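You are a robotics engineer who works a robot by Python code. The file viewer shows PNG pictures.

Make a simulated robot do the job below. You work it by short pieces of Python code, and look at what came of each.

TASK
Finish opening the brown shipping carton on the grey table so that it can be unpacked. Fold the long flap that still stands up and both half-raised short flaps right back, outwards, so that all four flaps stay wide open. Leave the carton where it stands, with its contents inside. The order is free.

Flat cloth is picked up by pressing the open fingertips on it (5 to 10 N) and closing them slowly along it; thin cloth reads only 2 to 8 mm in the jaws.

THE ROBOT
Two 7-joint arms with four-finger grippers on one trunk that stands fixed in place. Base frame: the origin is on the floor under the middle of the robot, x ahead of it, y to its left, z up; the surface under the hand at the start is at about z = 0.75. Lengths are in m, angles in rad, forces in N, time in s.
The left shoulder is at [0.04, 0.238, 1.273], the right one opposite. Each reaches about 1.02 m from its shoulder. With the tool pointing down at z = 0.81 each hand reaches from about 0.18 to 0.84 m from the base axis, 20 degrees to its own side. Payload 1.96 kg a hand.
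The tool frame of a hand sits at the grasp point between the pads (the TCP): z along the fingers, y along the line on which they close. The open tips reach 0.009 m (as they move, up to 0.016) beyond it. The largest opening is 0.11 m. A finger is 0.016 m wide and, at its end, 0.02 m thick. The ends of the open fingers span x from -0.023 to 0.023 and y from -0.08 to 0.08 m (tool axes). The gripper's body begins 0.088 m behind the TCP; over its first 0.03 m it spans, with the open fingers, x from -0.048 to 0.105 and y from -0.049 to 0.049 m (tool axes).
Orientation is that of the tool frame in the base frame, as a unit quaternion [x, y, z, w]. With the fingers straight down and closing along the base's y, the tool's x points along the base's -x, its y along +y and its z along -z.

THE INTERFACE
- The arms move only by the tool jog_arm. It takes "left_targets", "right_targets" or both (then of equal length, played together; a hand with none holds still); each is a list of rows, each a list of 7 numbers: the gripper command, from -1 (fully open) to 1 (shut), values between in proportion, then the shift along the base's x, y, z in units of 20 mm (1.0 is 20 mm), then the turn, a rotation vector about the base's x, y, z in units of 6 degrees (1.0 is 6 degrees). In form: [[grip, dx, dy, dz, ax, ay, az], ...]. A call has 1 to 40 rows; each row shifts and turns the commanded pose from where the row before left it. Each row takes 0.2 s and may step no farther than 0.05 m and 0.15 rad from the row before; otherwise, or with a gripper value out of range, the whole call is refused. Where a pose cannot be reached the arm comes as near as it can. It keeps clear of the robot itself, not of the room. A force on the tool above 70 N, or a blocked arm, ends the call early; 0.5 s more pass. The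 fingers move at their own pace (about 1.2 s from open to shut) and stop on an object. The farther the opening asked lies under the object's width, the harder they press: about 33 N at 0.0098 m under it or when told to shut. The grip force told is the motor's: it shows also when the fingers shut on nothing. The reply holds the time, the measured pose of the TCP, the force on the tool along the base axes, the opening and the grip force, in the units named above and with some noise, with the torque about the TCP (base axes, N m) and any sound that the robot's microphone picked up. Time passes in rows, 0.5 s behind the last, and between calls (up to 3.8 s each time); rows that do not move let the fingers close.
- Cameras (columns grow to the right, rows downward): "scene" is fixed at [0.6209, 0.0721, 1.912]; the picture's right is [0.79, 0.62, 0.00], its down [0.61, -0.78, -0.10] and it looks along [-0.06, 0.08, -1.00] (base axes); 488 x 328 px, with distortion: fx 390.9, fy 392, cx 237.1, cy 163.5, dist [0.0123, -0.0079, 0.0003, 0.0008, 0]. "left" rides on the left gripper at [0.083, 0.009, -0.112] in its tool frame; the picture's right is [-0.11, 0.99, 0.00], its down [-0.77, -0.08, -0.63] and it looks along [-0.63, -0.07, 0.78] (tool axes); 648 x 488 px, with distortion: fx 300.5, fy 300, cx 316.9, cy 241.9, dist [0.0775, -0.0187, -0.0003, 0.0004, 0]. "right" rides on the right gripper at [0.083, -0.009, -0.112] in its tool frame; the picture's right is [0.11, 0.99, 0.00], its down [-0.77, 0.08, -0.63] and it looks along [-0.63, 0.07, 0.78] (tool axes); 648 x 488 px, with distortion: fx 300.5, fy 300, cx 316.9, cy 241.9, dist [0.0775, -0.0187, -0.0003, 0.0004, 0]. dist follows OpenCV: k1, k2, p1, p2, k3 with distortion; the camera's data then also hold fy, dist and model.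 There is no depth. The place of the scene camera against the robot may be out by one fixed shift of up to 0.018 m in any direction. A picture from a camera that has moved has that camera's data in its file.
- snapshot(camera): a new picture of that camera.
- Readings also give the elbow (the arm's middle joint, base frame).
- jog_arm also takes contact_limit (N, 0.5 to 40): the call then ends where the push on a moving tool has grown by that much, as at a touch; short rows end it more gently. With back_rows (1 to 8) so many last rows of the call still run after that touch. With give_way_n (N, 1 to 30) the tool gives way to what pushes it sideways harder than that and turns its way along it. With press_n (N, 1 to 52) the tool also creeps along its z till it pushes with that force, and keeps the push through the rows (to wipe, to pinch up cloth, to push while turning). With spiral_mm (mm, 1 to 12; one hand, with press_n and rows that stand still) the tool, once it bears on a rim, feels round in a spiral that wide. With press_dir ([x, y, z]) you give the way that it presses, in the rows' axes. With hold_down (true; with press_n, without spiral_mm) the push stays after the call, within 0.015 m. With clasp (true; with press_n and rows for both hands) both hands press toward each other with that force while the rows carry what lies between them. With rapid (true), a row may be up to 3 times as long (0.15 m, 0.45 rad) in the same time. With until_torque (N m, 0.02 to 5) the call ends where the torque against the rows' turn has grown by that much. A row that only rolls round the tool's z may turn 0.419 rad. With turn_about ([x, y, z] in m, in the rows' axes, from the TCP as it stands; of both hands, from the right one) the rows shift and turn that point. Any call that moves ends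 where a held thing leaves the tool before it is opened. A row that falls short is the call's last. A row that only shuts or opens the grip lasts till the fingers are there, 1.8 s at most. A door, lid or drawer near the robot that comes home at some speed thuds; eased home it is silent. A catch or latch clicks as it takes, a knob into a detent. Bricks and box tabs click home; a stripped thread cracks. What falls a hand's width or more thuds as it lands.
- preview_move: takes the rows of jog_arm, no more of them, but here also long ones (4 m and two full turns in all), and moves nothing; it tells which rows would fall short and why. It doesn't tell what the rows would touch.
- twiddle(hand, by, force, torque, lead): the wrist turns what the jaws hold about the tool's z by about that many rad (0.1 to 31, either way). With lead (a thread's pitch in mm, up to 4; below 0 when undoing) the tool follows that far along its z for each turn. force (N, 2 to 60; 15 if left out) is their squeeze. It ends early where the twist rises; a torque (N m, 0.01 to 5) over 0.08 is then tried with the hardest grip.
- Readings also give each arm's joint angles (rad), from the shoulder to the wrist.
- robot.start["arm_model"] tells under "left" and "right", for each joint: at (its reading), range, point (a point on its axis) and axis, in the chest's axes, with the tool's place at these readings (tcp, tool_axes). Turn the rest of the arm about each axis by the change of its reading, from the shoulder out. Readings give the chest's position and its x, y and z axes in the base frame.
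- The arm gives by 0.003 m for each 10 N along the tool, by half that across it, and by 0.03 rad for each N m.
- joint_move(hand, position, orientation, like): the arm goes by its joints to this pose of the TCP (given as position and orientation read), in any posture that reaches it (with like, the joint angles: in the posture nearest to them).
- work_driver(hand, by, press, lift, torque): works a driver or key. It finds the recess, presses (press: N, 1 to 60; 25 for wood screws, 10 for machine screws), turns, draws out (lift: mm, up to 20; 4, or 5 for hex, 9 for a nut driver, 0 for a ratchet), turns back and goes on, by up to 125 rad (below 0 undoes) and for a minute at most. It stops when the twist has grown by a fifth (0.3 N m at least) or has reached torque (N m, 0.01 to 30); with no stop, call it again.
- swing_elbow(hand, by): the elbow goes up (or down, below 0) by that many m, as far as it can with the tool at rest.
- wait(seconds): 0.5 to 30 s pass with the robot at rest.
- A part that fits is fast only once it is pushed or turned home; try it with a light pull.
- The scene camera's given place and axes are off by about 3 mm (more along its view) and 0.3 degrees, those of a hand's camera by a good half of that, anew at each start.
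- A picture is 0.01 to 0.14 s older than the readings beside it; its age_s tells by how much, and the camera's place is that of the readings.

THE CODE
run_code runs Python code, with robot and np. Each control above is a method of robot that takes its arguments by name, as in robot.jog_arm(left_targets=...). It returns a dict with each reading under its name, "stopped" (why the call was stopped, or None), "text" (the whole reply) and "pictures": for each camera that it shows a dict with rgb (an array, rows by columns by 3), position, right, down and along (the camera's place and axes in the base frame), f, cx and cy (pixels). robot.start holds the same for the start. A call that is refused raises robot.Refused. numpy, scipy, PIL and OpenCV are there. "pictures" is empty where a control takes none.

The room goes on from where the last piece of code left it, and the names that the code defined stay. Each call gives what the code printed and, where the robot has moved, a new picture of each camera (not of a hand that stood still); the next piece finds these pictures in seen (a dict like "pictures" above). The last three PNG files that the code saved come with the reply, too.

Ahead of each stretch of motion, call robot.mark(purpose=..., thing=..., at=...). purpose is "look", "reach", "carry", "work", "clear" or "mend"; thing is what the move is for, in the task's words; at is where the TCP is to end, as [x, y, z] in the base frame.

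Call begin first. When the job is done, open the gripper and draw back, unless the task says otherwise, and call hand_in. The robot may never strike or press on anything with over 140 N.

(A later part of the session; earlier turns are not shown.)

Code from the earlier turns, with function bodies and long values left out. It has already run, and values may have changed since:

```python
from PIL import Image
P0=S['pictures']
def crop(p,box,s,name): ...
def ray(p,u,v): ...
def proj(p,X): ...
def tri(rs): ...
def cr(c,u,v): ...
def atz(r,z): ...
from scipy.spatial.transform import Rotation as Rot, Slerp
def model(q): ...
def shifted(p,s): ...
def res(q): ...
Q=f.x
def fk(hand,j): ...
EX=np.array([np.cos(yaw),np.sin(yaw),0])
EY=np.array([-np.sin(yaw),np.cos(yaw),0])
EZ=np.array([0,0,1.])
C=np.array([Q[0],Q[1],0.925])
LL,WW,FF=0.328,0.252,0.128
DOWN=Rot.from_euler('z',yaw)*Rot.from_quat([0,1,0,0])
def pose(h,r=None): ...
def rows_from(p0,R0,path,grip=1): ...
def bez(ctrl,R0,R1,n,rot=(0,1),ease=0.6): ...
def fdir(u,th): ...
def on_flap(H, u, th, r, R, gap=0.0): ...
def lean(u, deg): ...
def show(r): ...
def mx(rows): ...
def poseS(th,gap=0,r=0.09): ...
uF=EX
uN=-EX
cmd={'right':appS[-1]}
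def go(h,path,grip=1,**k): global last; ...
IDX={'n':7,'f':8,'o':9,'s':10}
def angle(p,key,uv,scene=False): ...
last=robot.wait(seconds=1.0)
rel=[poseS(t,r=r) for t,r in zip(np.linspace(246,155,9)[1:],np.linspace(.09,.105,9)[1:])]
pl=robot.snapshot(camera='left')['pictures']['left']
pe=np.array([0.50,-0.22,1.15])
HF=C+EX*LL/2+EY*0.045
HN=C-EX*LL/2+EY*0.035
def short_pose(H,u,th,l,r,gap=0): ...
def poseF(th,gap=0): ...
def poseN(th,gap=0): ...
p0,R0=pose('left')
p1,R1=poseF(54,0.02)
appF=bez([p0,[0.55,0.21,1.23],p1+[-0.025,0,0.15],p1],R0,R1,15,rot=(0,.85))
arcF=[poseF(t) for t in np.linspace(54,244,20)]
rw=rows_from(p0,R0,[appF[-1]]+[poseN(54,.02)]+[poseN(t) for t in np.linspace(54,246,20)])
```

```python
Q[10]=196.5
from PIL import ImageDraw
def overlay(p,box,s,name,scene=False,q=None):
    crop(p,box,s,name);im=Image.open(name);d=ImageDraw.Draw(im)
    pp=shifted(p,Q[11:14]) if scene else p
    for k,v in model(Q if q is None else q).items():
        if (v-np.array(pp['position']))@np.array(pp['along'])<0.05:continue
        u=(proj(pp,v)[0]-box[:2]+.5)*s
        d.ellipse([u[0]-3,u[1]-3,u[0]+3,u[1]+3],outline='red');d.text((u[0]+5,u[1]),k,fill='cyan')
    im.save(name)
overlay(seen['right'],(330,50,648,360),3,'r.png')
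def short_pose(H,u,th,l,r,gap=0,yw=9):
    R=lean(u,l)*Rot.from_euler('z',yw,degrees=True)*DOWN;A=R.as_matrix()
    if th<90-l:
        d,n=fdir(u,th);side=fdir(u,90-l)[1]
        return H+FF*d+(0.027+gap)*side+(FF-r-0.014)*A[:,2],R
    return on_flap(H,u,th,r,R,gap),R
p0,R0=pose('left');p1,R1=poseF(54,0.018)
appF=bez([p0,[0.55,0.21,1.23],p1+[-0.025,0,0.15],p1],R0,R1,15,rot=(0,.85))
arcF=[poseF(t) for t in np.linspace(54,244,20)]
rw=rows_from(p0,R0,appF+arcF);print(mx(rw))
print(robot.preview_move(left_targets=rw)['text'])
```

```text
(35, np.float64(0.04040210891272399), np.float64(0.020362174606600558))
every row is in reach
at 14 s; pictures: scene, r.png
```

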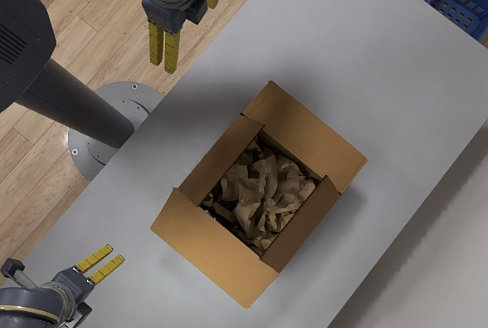

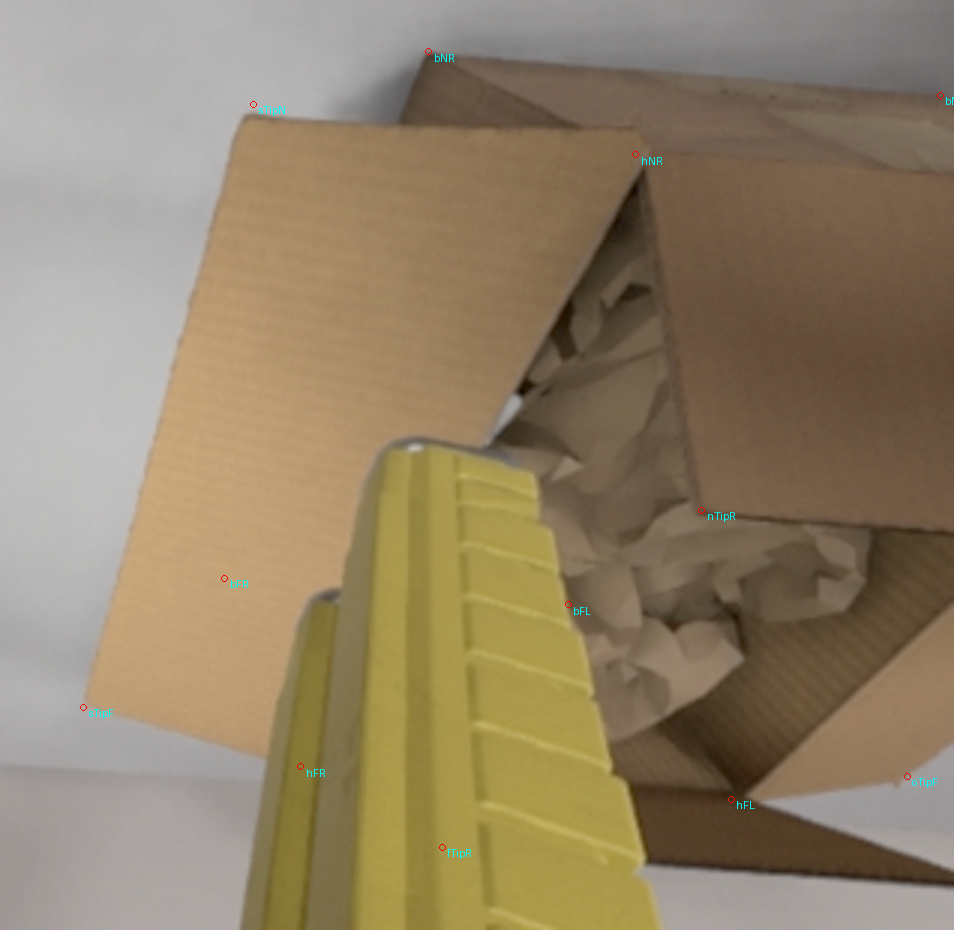

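```python
robot.mark(purpose="reach",thing="far half-raised short flap",at=appF[-1][0].round(3).tolist())
go('left',appF)
overlay(last['pictures']['left'],(0,0,648,488),2,'l.png')
```

```text
(15, np.float64(0.04040210891272399), np.float64(0.017990337321795943))
stopped None
clock 17.1
left [0.7094, 0.1777, 0.9972] [-0.062, 0.994, -0.009, 0.084] F [0.5, 0.3, 0.4] T [0.04, -0.01, -0.02] w 0.0 j [1.433, 0.529, -1.475, 1.456, -2.375, 1.777, -2.642] el [0.4383, 0.4331, 1.2223]
right [0.4987, -0.2198, 1.1501] [0.017, 1.0, 0.003, -0.001] F [-0.6, 0.1, 0.9] T [0.03, -0.01, -0.01] w 0.1099 j [1.813, 0.808, -1.592, 2.054, -2.004, 1.99, -2.515] el [0.3598, -0.5359, 1.3544]
["left joints allow a turn about the tool's z of: [0.524, -5.934]"]
aim [0.708  0.1759 0.9971]
Traceback (most recent call last):
  File "code12", line 4, in <module>
    overlay(last['pictures']['left'],(0,0,648,488),2,'l.png')
            ~~~~~~~~~~~~~~~~^^^^^^^^
KeyError: 'left'
at 17 s; pictures: scene, left
```

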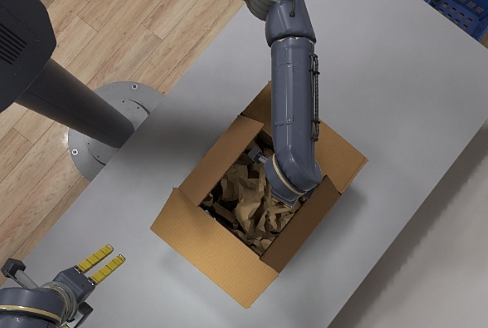

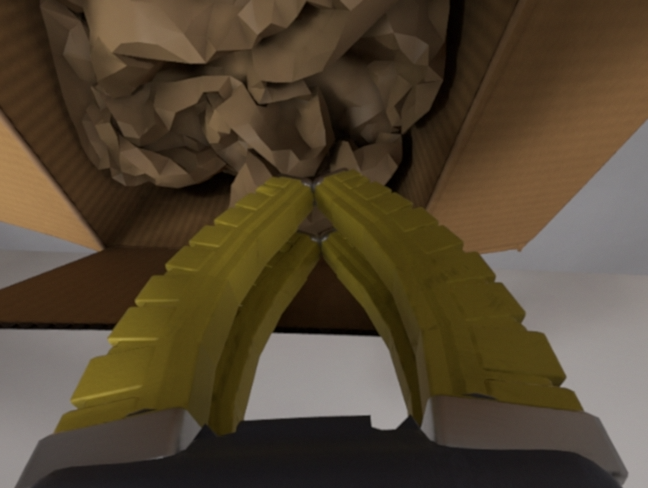

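```python
PL1=seen['left'];overlay(PL1,(0,0,648,488),2,'l.png')
robot.mark(purpose="work",thing="far half-raised short flap",at=arcF[-1][0].round(3).tolist())
go('left',arcF[:16])
pr=robot.snapshot(camera='right')['pictures']['right'];q=Q.copy();q[8]=204;overlay(pr,(330,150,648,460),3,'r.png',q=q)
```

```text
(16, np.float64(0.022606683660373456), np.float64(0.020362174606600558))
stopped None
clock 20.8
left [0.8834, 0.1693, 0.93] [-0.063, 0.98, -0.018, 0.19] F [-0.2, -0.6, 1.5] T [-0.01, 0.04, -0.01] w 0.0 j [1.368, 0.173, -1.449, 0.593, -2.276, 1.297, -2.911] el [0.4734, 0.2813, 1.19]
right [0.4986, -0.2203, 1.1499] [0.017, 1.0, 0.003, -0.001] F [-0.3, -0.1, -0.4] T [-0.02, 0.0, 0.0] w 0.1099 j [1.813, 0.81, -1.592, 2.054, -2.004, 1.988, -2.515] el [0.3584, -0.5351, 1.3531]
["left joints allow a turn about the tool's z of: [0.0, -6.109]"]
aim [0.8829 0.1709 0.9316]
at 21 s; pictures: scene, left, l.png, r.png
```

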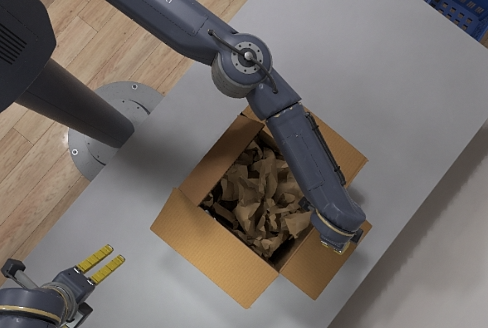

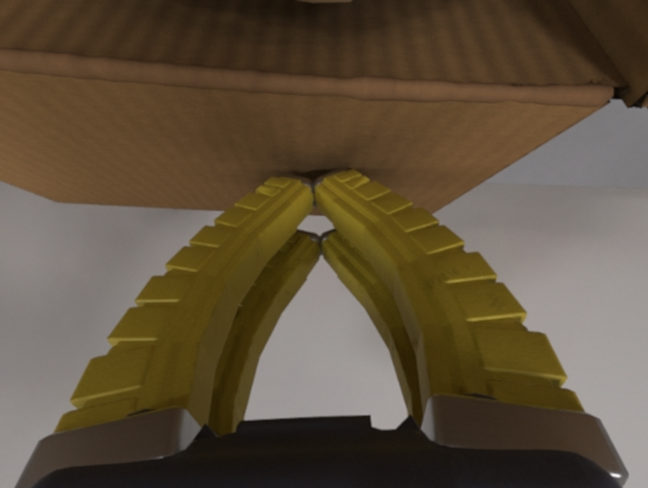

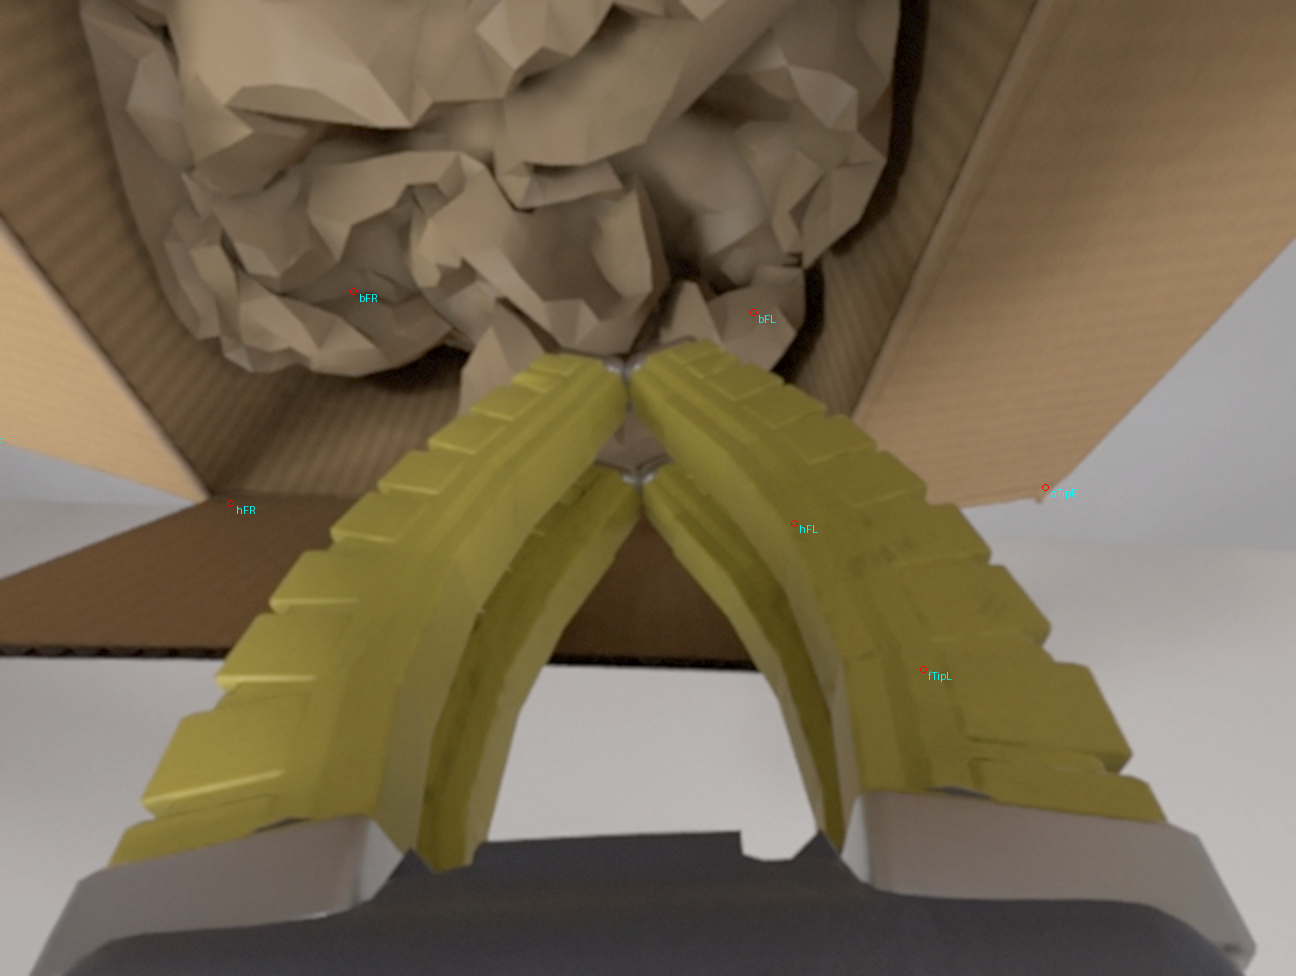

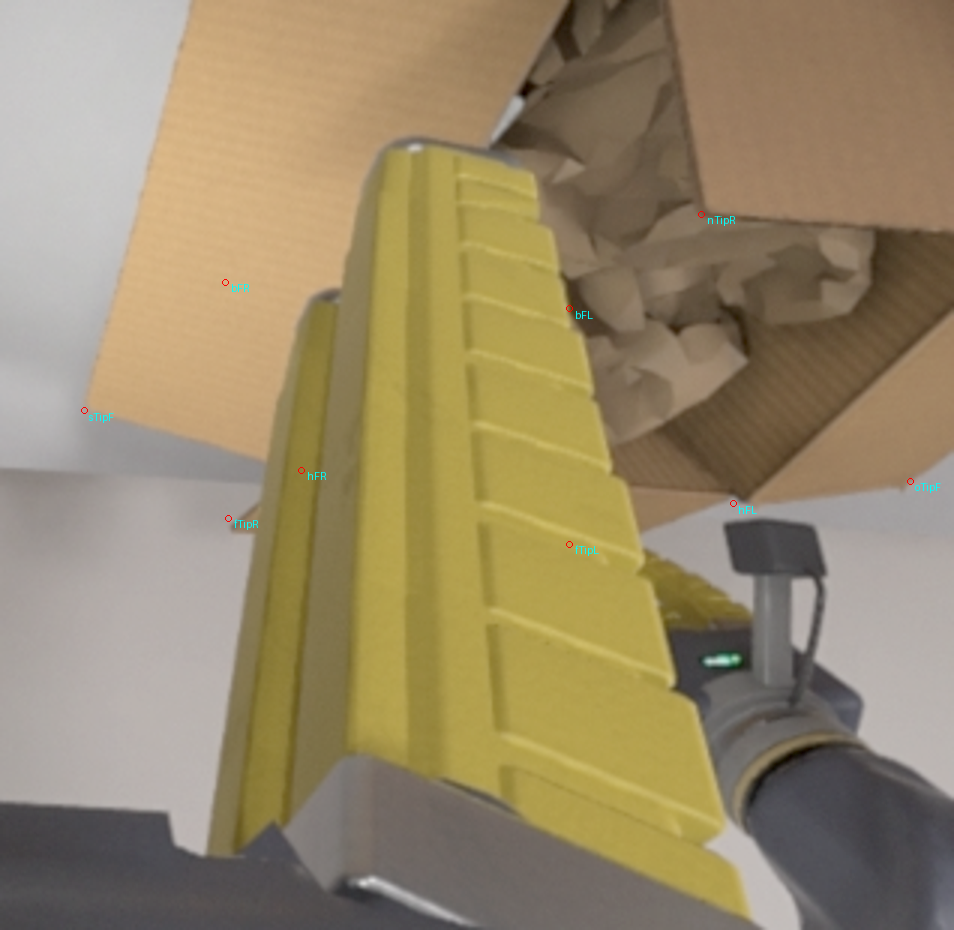

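```python
PL2=seen['left']
def uz(r):
    o,d=r;return np.array([(o-C)@EX,o[2]]),np.array([d@EX,d[2]])
def x2(a,b):
    t=np.linalg.solve(np.c_[a[1],-b[1]],b[0]-a[0]);return a[0]+a[1]*t[0]
for uv in [(320,74),(320,85),(320,96)]:
    print(uv,x2(uz(ray(PL2,*uv)),uz(ray(PL1,140,248))).round(4), ((atz(ray(PL2,*uv),0.925)-C)@EX).round(4))
print('model',LL/2)
ps=shifted(seen['scene'],Q[11:14])
print('tipR',tri([ray(PL2,57,202),ray(ps,314.5,300),ray(pr,330+231/3,150+533/3)]))
print('tipL',tri([ray(PL2,432,217),ray(ps,372,226)]))
print('hFL',tri([ray(PL2,615,92),ray(pr,330+745/3,150+497/3),ray(shifted(P0['scene'],Q[11:14]),341.6,194)]))
print(angle(PL2,'fTipR',(57,202)))
print(robot.preview_move(left_targets=rows_from(*cmd['left'],[poseF(t) for t in (212,220,228,236,242,247)]))['text'])
```

```text
(320, 74) [0.1499 0.9306] 0.1535
(320, 85) [0.1561 0.9257] 0.1566
(320, 96) [0.1637 0.9195] 0.1598
model 0.164
tipR (array([0.93620113, 0.00131784, 0.88512439]), [np.float64(0.00282786824121173), np.float64(0.0028415676184296917), np.float64(0.000745741236018149)])
tipL (array([0.94376086, 0.24938726, 0.88207113]), [np.float64(0.004311720303572183), np.float64(0.004311720303572216)])
hFL (array([0.82317916, 0.25749825, 0.92065208]), [np.float64(0.002503430894231987), np.float64(0.002228839104002669), np.float64(0.00266380345403924)])
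[(146.7, 107.5), (14.4, 199.0)]
every row is in reach
at 21 s; pictures: scene
```

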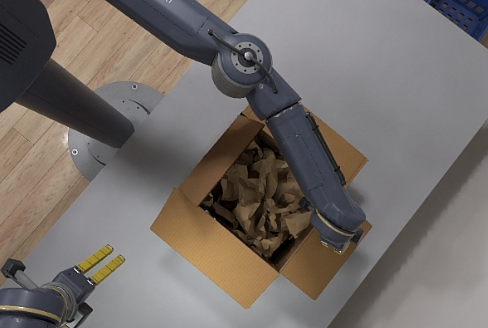

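```python
HF=HF-0.004*EX-0.004*EZ
seg=[poseF(t) for t in (209,218,227,236,244)]
t=robot.preview_move(left_targets=rows_from(*cmd['left'],seg))['text'];print(t)
if t.startswith('every row'):
    go('left',seg+[seg[-1]]*4)
```

```text
every row is in reach
(9, np.float64(0.009302919359349163), np.float64(0.01784995825903293))
stopped None
clock 22.7
left [0.8656, 0.1716, 0.8911] [-0.063, 0.986, -0.013, 0.151] F [1.2, 0.3, 1.0] T [0.01, -0.01, 0.0] w 0.0 j [1.333, 0.134, -1.459, 0.501, -2.236, 1.319, -2.979] el [0.4721, 0.2646, 1.1729]
right [0.4987, -0.2203, 1.1498] [0.017, 1.0, 0.003, -0.001] F [-0.7, -0.6, -0.8] T [0.0, 0.01, 0.02] w 0.1099 j [1.813, 0.81, -1.593, 2.054, -2.004, 1.988, -2.515] el [0.3584, -0.5351, 1.3531]
["left joints allow a turn about the tool's z of: [0.0, -6.109]"]
aim [0.8662 0.1714 0.8925]
at 23 s; pictures: scene, left
```

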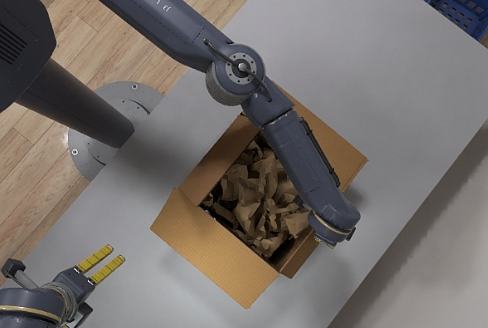

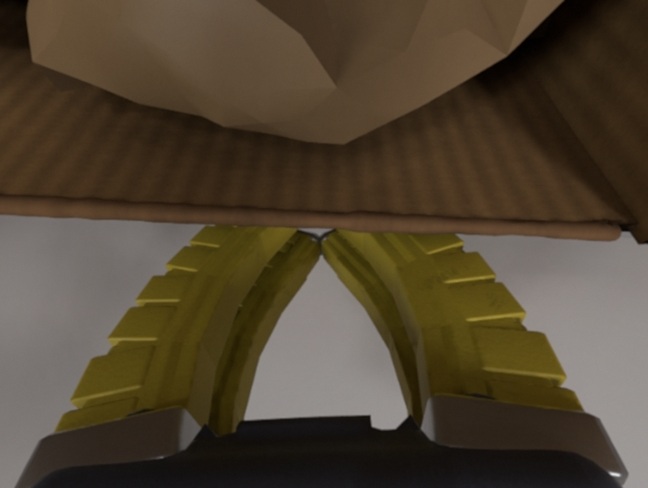

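```python
print(angle(seen['scene'],'fTipR',(291.5,278),scene=True))
rel=[poseF(t) for t in (230,212,192,172,155,138)]
robot.mark(purpose="clear",thing="far half-raised short flap",at=rel[-1][0].round(3).tolist())
go('left',rel)
```

```text
[(6.7, 91.0), (0.0, 243.5)]
(6, np.float64(0.029155911628809608), np.float64(0.03569991651806591))
stopped None
clock 24.4
left [0.8602, 0.1702, 0.9925] [-0.063, 0.985, -0.015, 0.16] F [0.3, -0.1, -0.8] T [0.0, 0.02, 0.05] w 0.0 j [1.454, 0.248, -1.477, 0.77, -2.285, 1.485, -2.897] el [0.4753, 0.3149, 1.2242]
right [0.4982, -0.2196, 1.1511] [0.017, 1.0, 0.003, -0.001] F [0.4, 0.1, -0.7] T [-0.01, 0.03, 0.04] w 0.1099 j [1.813, 0.81, -1.592, 2.054, -2.004, 1.988, -2.515] el [0.3584, -0.5351, 1.3531]
["left joints allow a turn about the tool's z of: [0.175, -6.109]"]
aim [0.8611 0.1715 0.9925]
at 24 s; pictures: scene, left
```

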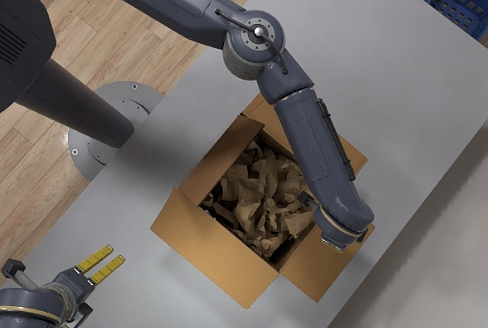

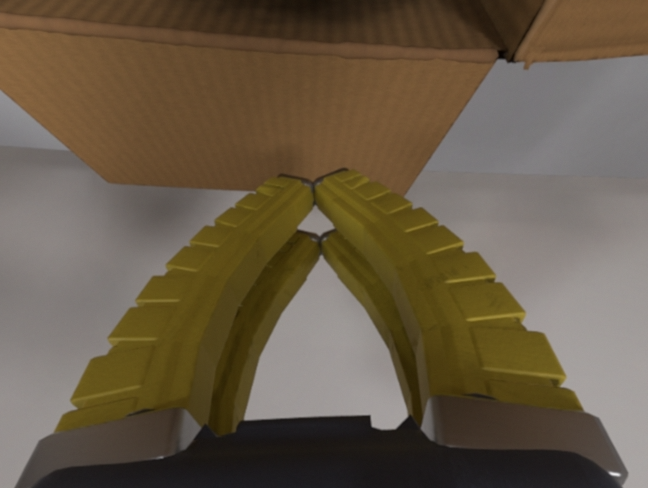

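```python
print('far flap at rest',angle(seen['left'],'fTipR',(108,182)),angle(seen['scene'],'fTipR',(317.5,303),scene=True))
HN=HN-0.003*EZ
p0,R0=cmd['left'];p1,R1=poseN(54,0.012)
appN=bez([p0,[0.80,0.171,1.03],p1+[0.08,0,-0.005],p1],R0,R1,10,rot=(0,.7))
arcN=[poseN(t) for t in np.linspace(54,246,21)]
for p,R in appN+arcN:print(p.round(3),(p+R.as_matrix()@[0.105,0,-0.088]).round(3))
t=robot.preview_move(left_targets=rows_from(p0,R0,appN+arcN))['text'];print(t)
if t.startswith('every row'):
    robot.mark(purpose="reach",thing="near half-raised short flap",at=p1.round(3).tolist())
    go('left',appN)
    pr=robot.snapshot(camera='right')['pictures']['right'];crop(pr,(330,50,648,488),2,'r.png')
```

```text
far flap at rest [(68.4, 81.5), (8.7, 193.5)] [(3.2, 134.5), (0.2, 191.0)]
[0.848 0.171 0.999] [0.723 0.159 1.053]
[0.827 0.171 1.006] [0.704 0.158 1.065]
[0.8   0.171 1.01 ] [0.68  0.158 1.074]
[0.769 0.17  1.01 ] [0.653 0.157 1.082]
[0.737 0.17  1.009] [0.625 0.157 1.087]
[0.704 0.169 1.006] [0.597 0.156 1.091]
[0.673 0.169 1.003] [0.569 0.156 1.091]
[0.646 0.169 1.001] [0.542 0.156 1.089]
[0.624 0.169 1.001] [0.52  0.155 1.089]
[0.609 0.169 1.002] [0.505 0.155 1.09 ]
[0.597 0.169 1.002] [0.493 0.156 1.09 ]
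[0.579 0.17  1.013] [0.475 0.156 1.101]
[0.559 0.17  1.021] [0.455 0.157 1.109]
[0.538 0.171 1.025] [0.434 0.157 1.113]
[0.519 0.171 1.027] [0.415 0.158 1.115]
[0.504 0.172 1.028] [0.399 0.158 1.116]
[0.487 0.172 1.026] [0.383 0.159 1.114]
[0.472 0.173 1.021] [0.367 0.159 1.109]
[0.457 0.173 1.014] [0.353 0.16  1.102]
[0.443 0.174 1.003] [0.339 0.16  1.091]
[0.433 0.174 0.989] [0.328 0.161 1.077]
[0.424 0.174 0.975] [0.318 0.161 1.06 ]
[0.419 0.174 0.958] [0.312 0.161 1.042]
[0.416 0.174 0.942] [0.307 0.161 1.023]
[0.416 0.174 0.928] [0.305 0.161 1.007]
[0.417 0.174 0.919] [0.304 0.161 0.995]
[0.418 0.174 0.909] [0.304 0.161 0.983]
[0.421 0.174 0.899] [0.305 0.161 0.971]
[0.426 0.174 0.89 ] [0.308 0.161 0.959]
[0.431 0.174 0.881] [0.313 0.161 0.948]
[0.439 0.174 0.872] [0.319 0.161 0.936]
every row is in reach
(10, np.float64(0.03286047978363781), np.float64(0.05919691401630905))
stopped None
clock 26.7
left [0.6094, 0.1686, 1.0019] [-0.064, 0.998, -0.001, 0.004] F [0.7, 0.0, 0.6] T [-0.03, -0.03, 0.03] w 0.0 j [1.471, 0.599, -1.536, 1.698, -2.267, 1.892, -2.52] el [0.4203, 0.4632, 1.2363]
right [0.498, -0.2194, 1.1512] [0.017, 1.0, 0.003, -0.001] F [-0.2, 0.8, -0.2] T [-0.02, 0.0, -0.04] w 0.1099 j [1.813, 0.81, -1.592, 2.054, -2.004, 1.988, -2.515] el [0.3584, -0.5351, 1.3531]
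["left joints allow a turn about the tool's z of: [0.524, -5.934]"]
aim [0.6093 0.1688 1.0016]
at 27 s; pictures: scene, left, r.png
```

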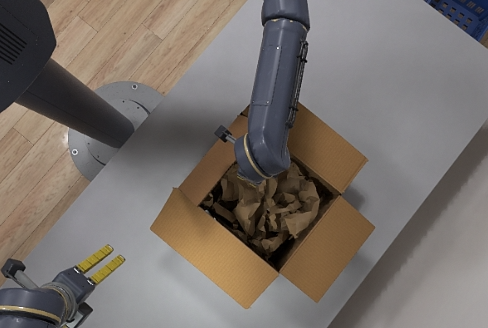

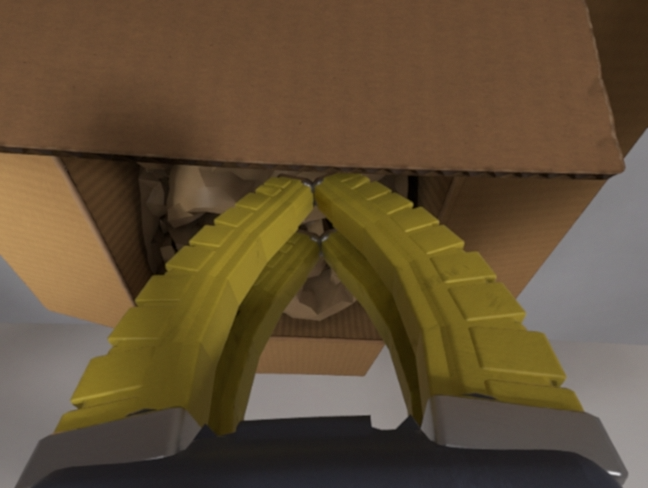

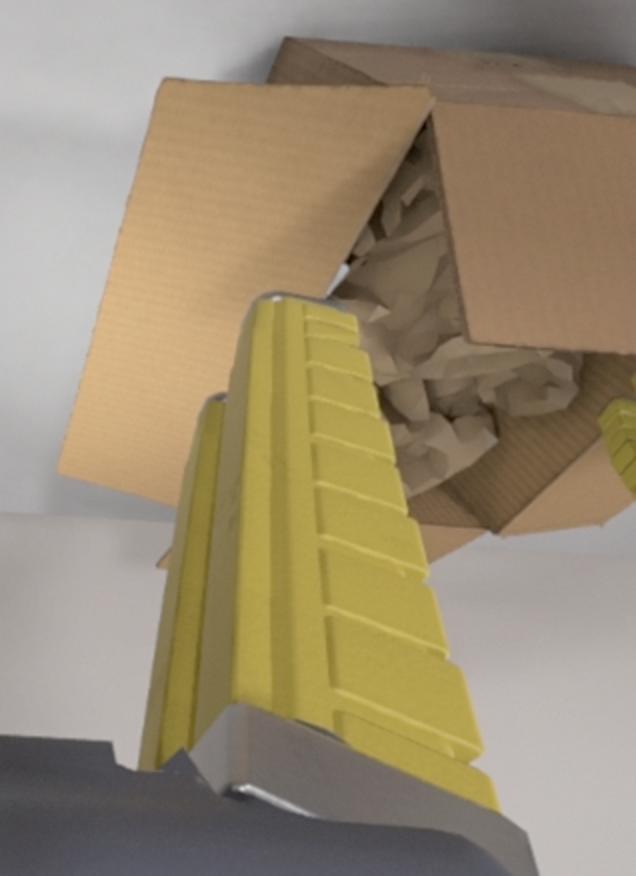

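```python
Q[8]=191
robot.mark(purpose="work",thing="near half-raised short flap",at=arcN[-1][0].round(3).tolist())
go('left',arcN+[arcN[-1]]*4)
pr=robot.snapshot(camera='right')['pictures']['right'];crop(pr,(380,0,648,250),3,'r.png')
```

```text
(25, np.float64(0.021421527893072796), np.float64(0.02094395102393206))
stopped None
clock 31.8
left [0.4381, 0.1747, 0.8716] [-0.065, 0.992, -0.011, 0.105] F [-0.4, -0.1, 0.1] T [-0.03, -0.04, 0.01] w 0.0 j [1.178, 0.754, -1.665, 2.279, -2.793, 1.784, -1.988] el [0.3541, 0.5171, 1.14]
right [0.498, -0.2193, 1.1512] [0.017, 1.0, 0.003, -0.001] F [-0.6, 0.9, -0.1] T [0.02, 0.01, 0.04] w 0.1099 j [1.813, 0.81, -1.593, 2.054, -2.004, 1.988, -2.515] el [0.3584, -0.5351, 1.3531]
["left joints allow a turn about the tool's z of: [1.745, -5.061]"]
aim [0.4388 0.1738 0.8719]
at 32 s; pictures: scene, left, r.png
```

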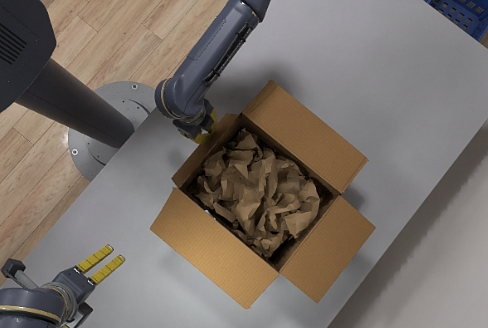

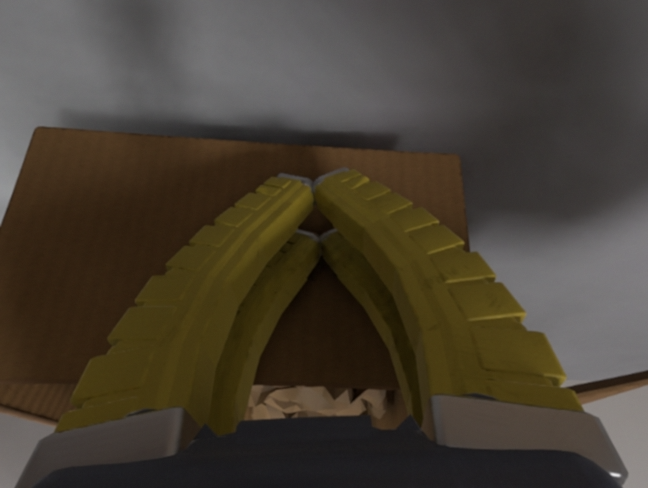

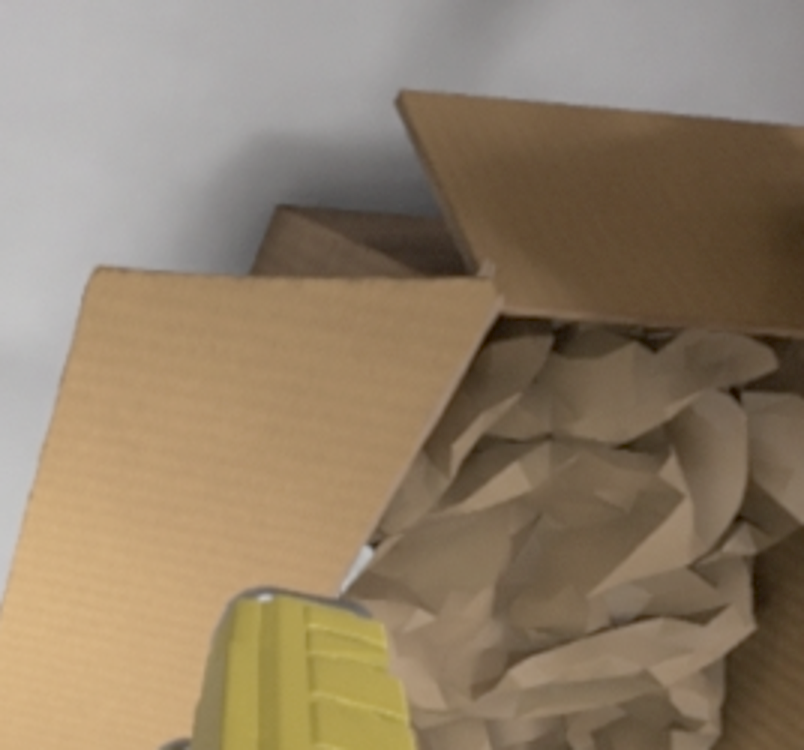

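```python
a=angle(pr,'nTipR',(380+402/3,92/3));print(a,angle(seen['left'],'nTipR',(37,127)),angle(seen['left'],'nTipL',(460,154)))
if min(a)[1]>=236:
    rel=[poseN(t) for t in (232,214,196,178)]
    p0,R0=rel[-1];pe=np.array([0.40,0.28,1.16])
    back=bez([p0,p0+[0,0,0.11],pe],R0,poseN(100)[1],8,ease=0.3)
    t=robot.preview_move(left_targets=rows_from(*cmd['left'],rel+back))['text'];print(t)
    if t.startswith('every row'):
        robot.mark(purpose="clear",thing="near half-raised short flap",at=pe.tolist())
        go('left',rel+back,grip=[1]*5+[-1]*7)
```

```text
[(185.8, 90.5), (0.5, 247.0)] [(282.3, 83.0), (67.4, 185.5), (4.1, 244.5)] [(166.0, 100.0), (134.6, 158.0), (2.1, 244.0)]
every row is in reach
(12, np.float64(0.03537248721587237), np.float64(0.03926990816987243))
stopped None
clock 34.7
left [0.4004, 0.2804, 1.1609] [-0.063, 0.998, -0.003, 0.005] F [0.4, -0.2, 0.8] T [0.03, -0.03, 0.01] w 0.1099 j [1.733, 1.033, -1.388, 2.339, -2.042, 2.155, -2.429] el [0.2915, 0.6004, 1.3219]
right [0.4981, -0.2194, 1.1512] [0.017, 1.0, 0.003, -0.001] F [0.5, -0.4, -0.4] T [0.0, -0.05, 0.0] w 0.1099 j [1.813, 0.81, -1.592, 2.054, -2.004, 1.988, -2.515] el [0.3584, -0.5351, 1.3531]
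["left joints allow a turn about the tool's z of: [0.524, -5.76]"]
aim [0.4  0.28 1.16]
at 35 s; pictures: scene, left
```

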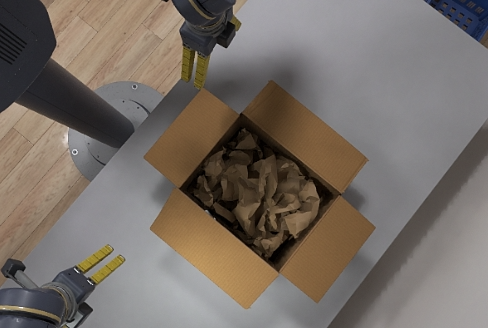

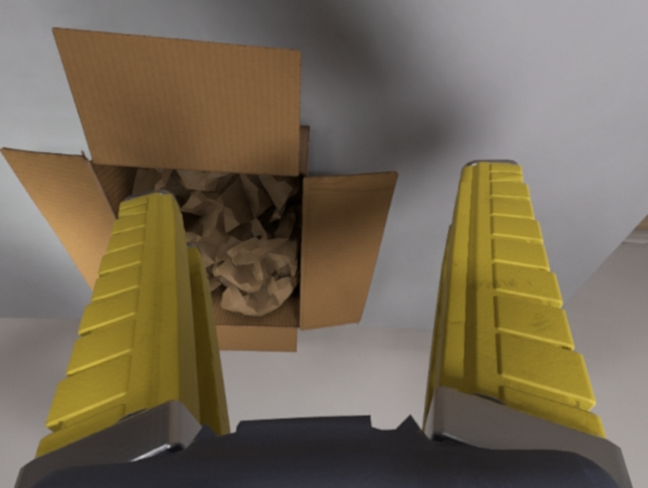

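```python
A=seen['left']
for k,uv in dict(nTipR=(53,28),nTipL=(300,50),sTipN=(2,149),oTipN=(397,171),fTipL=(296,351)).items():print(k,min(angle(A,k,uv)))
last=robot.wait(seconds=5)
B=robot.snapshot(camera='left')['pictures']['left'];Sn=robot.snapshot(camera='scene')['pictures']['scene']
d=np.abs(A['rgb'].astype(int)-B['rgb'].astype(int))
Image.fromarray(np.clip(d*4,0,255).astype(np.uint8)).save('d.png')
Q[7]=min(angle(A,'nTipR',(53,28)))[1]
overlay(Sn,(130,60,390,320),4,'s.png',scene=True)
```

```text
nTipR (7.6, 189.0)
nTipL (6.2, 188.0)
sTipN (1.2, 195.0)
oTipN (1.8, 194.5)
fTipL (1.2, 48.0)
at 40 s; pictures: scene, d.png, s.png
```

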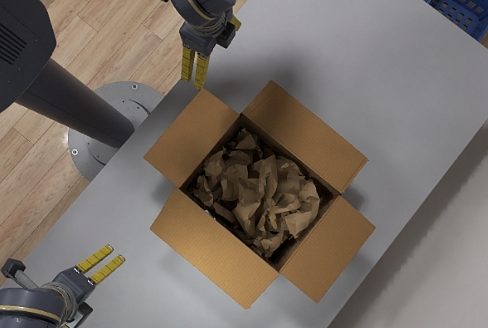

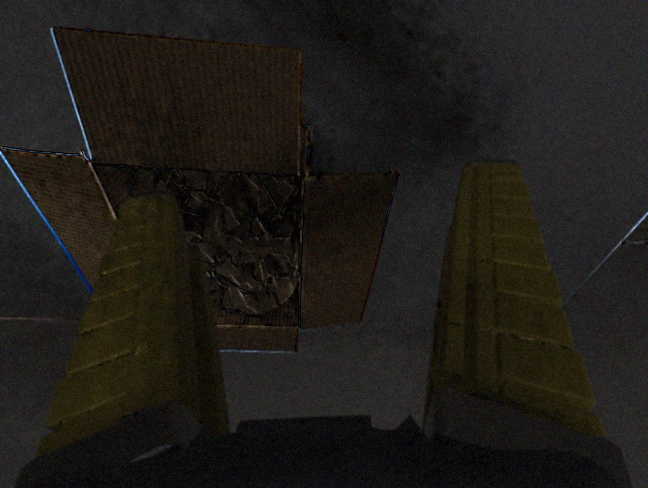

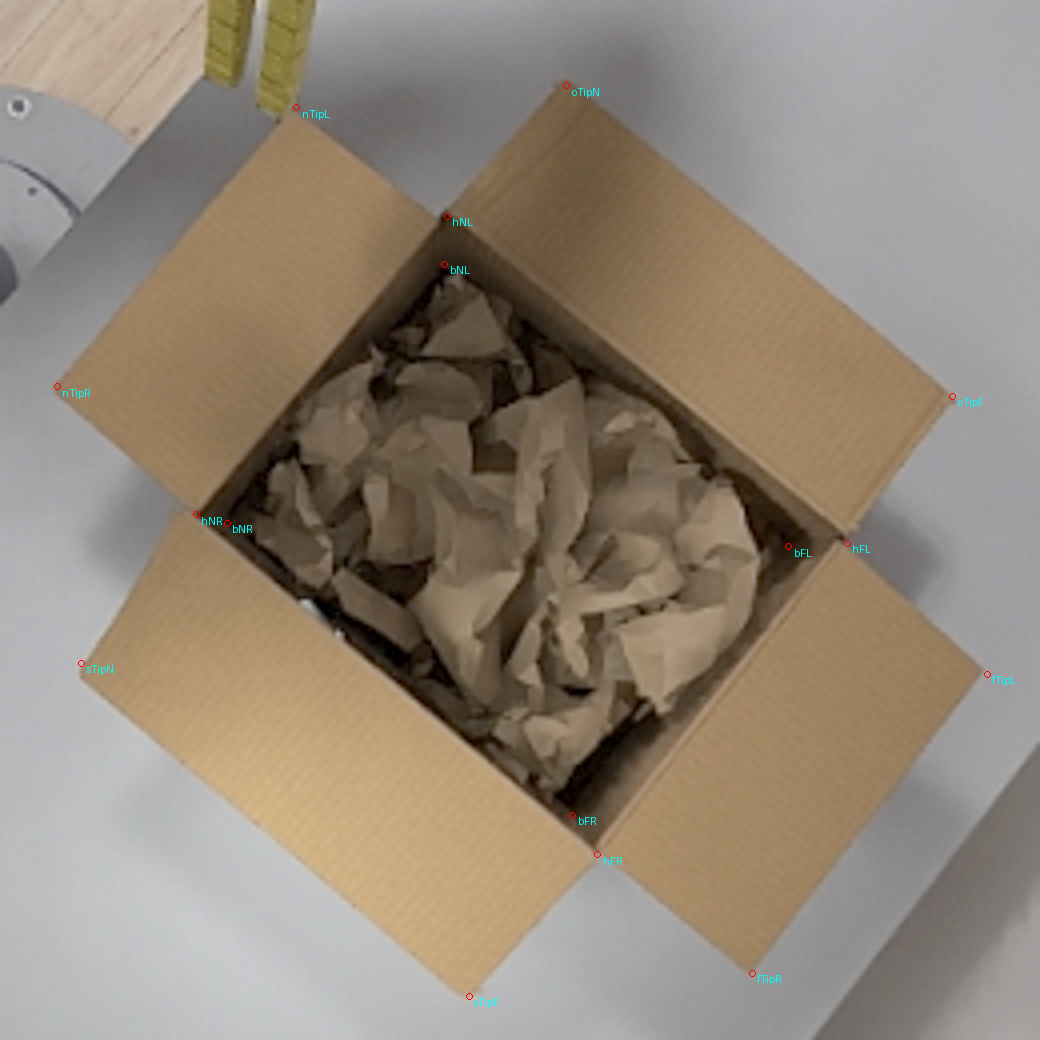

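Request:
hand_in()

```text
Handed in.
```

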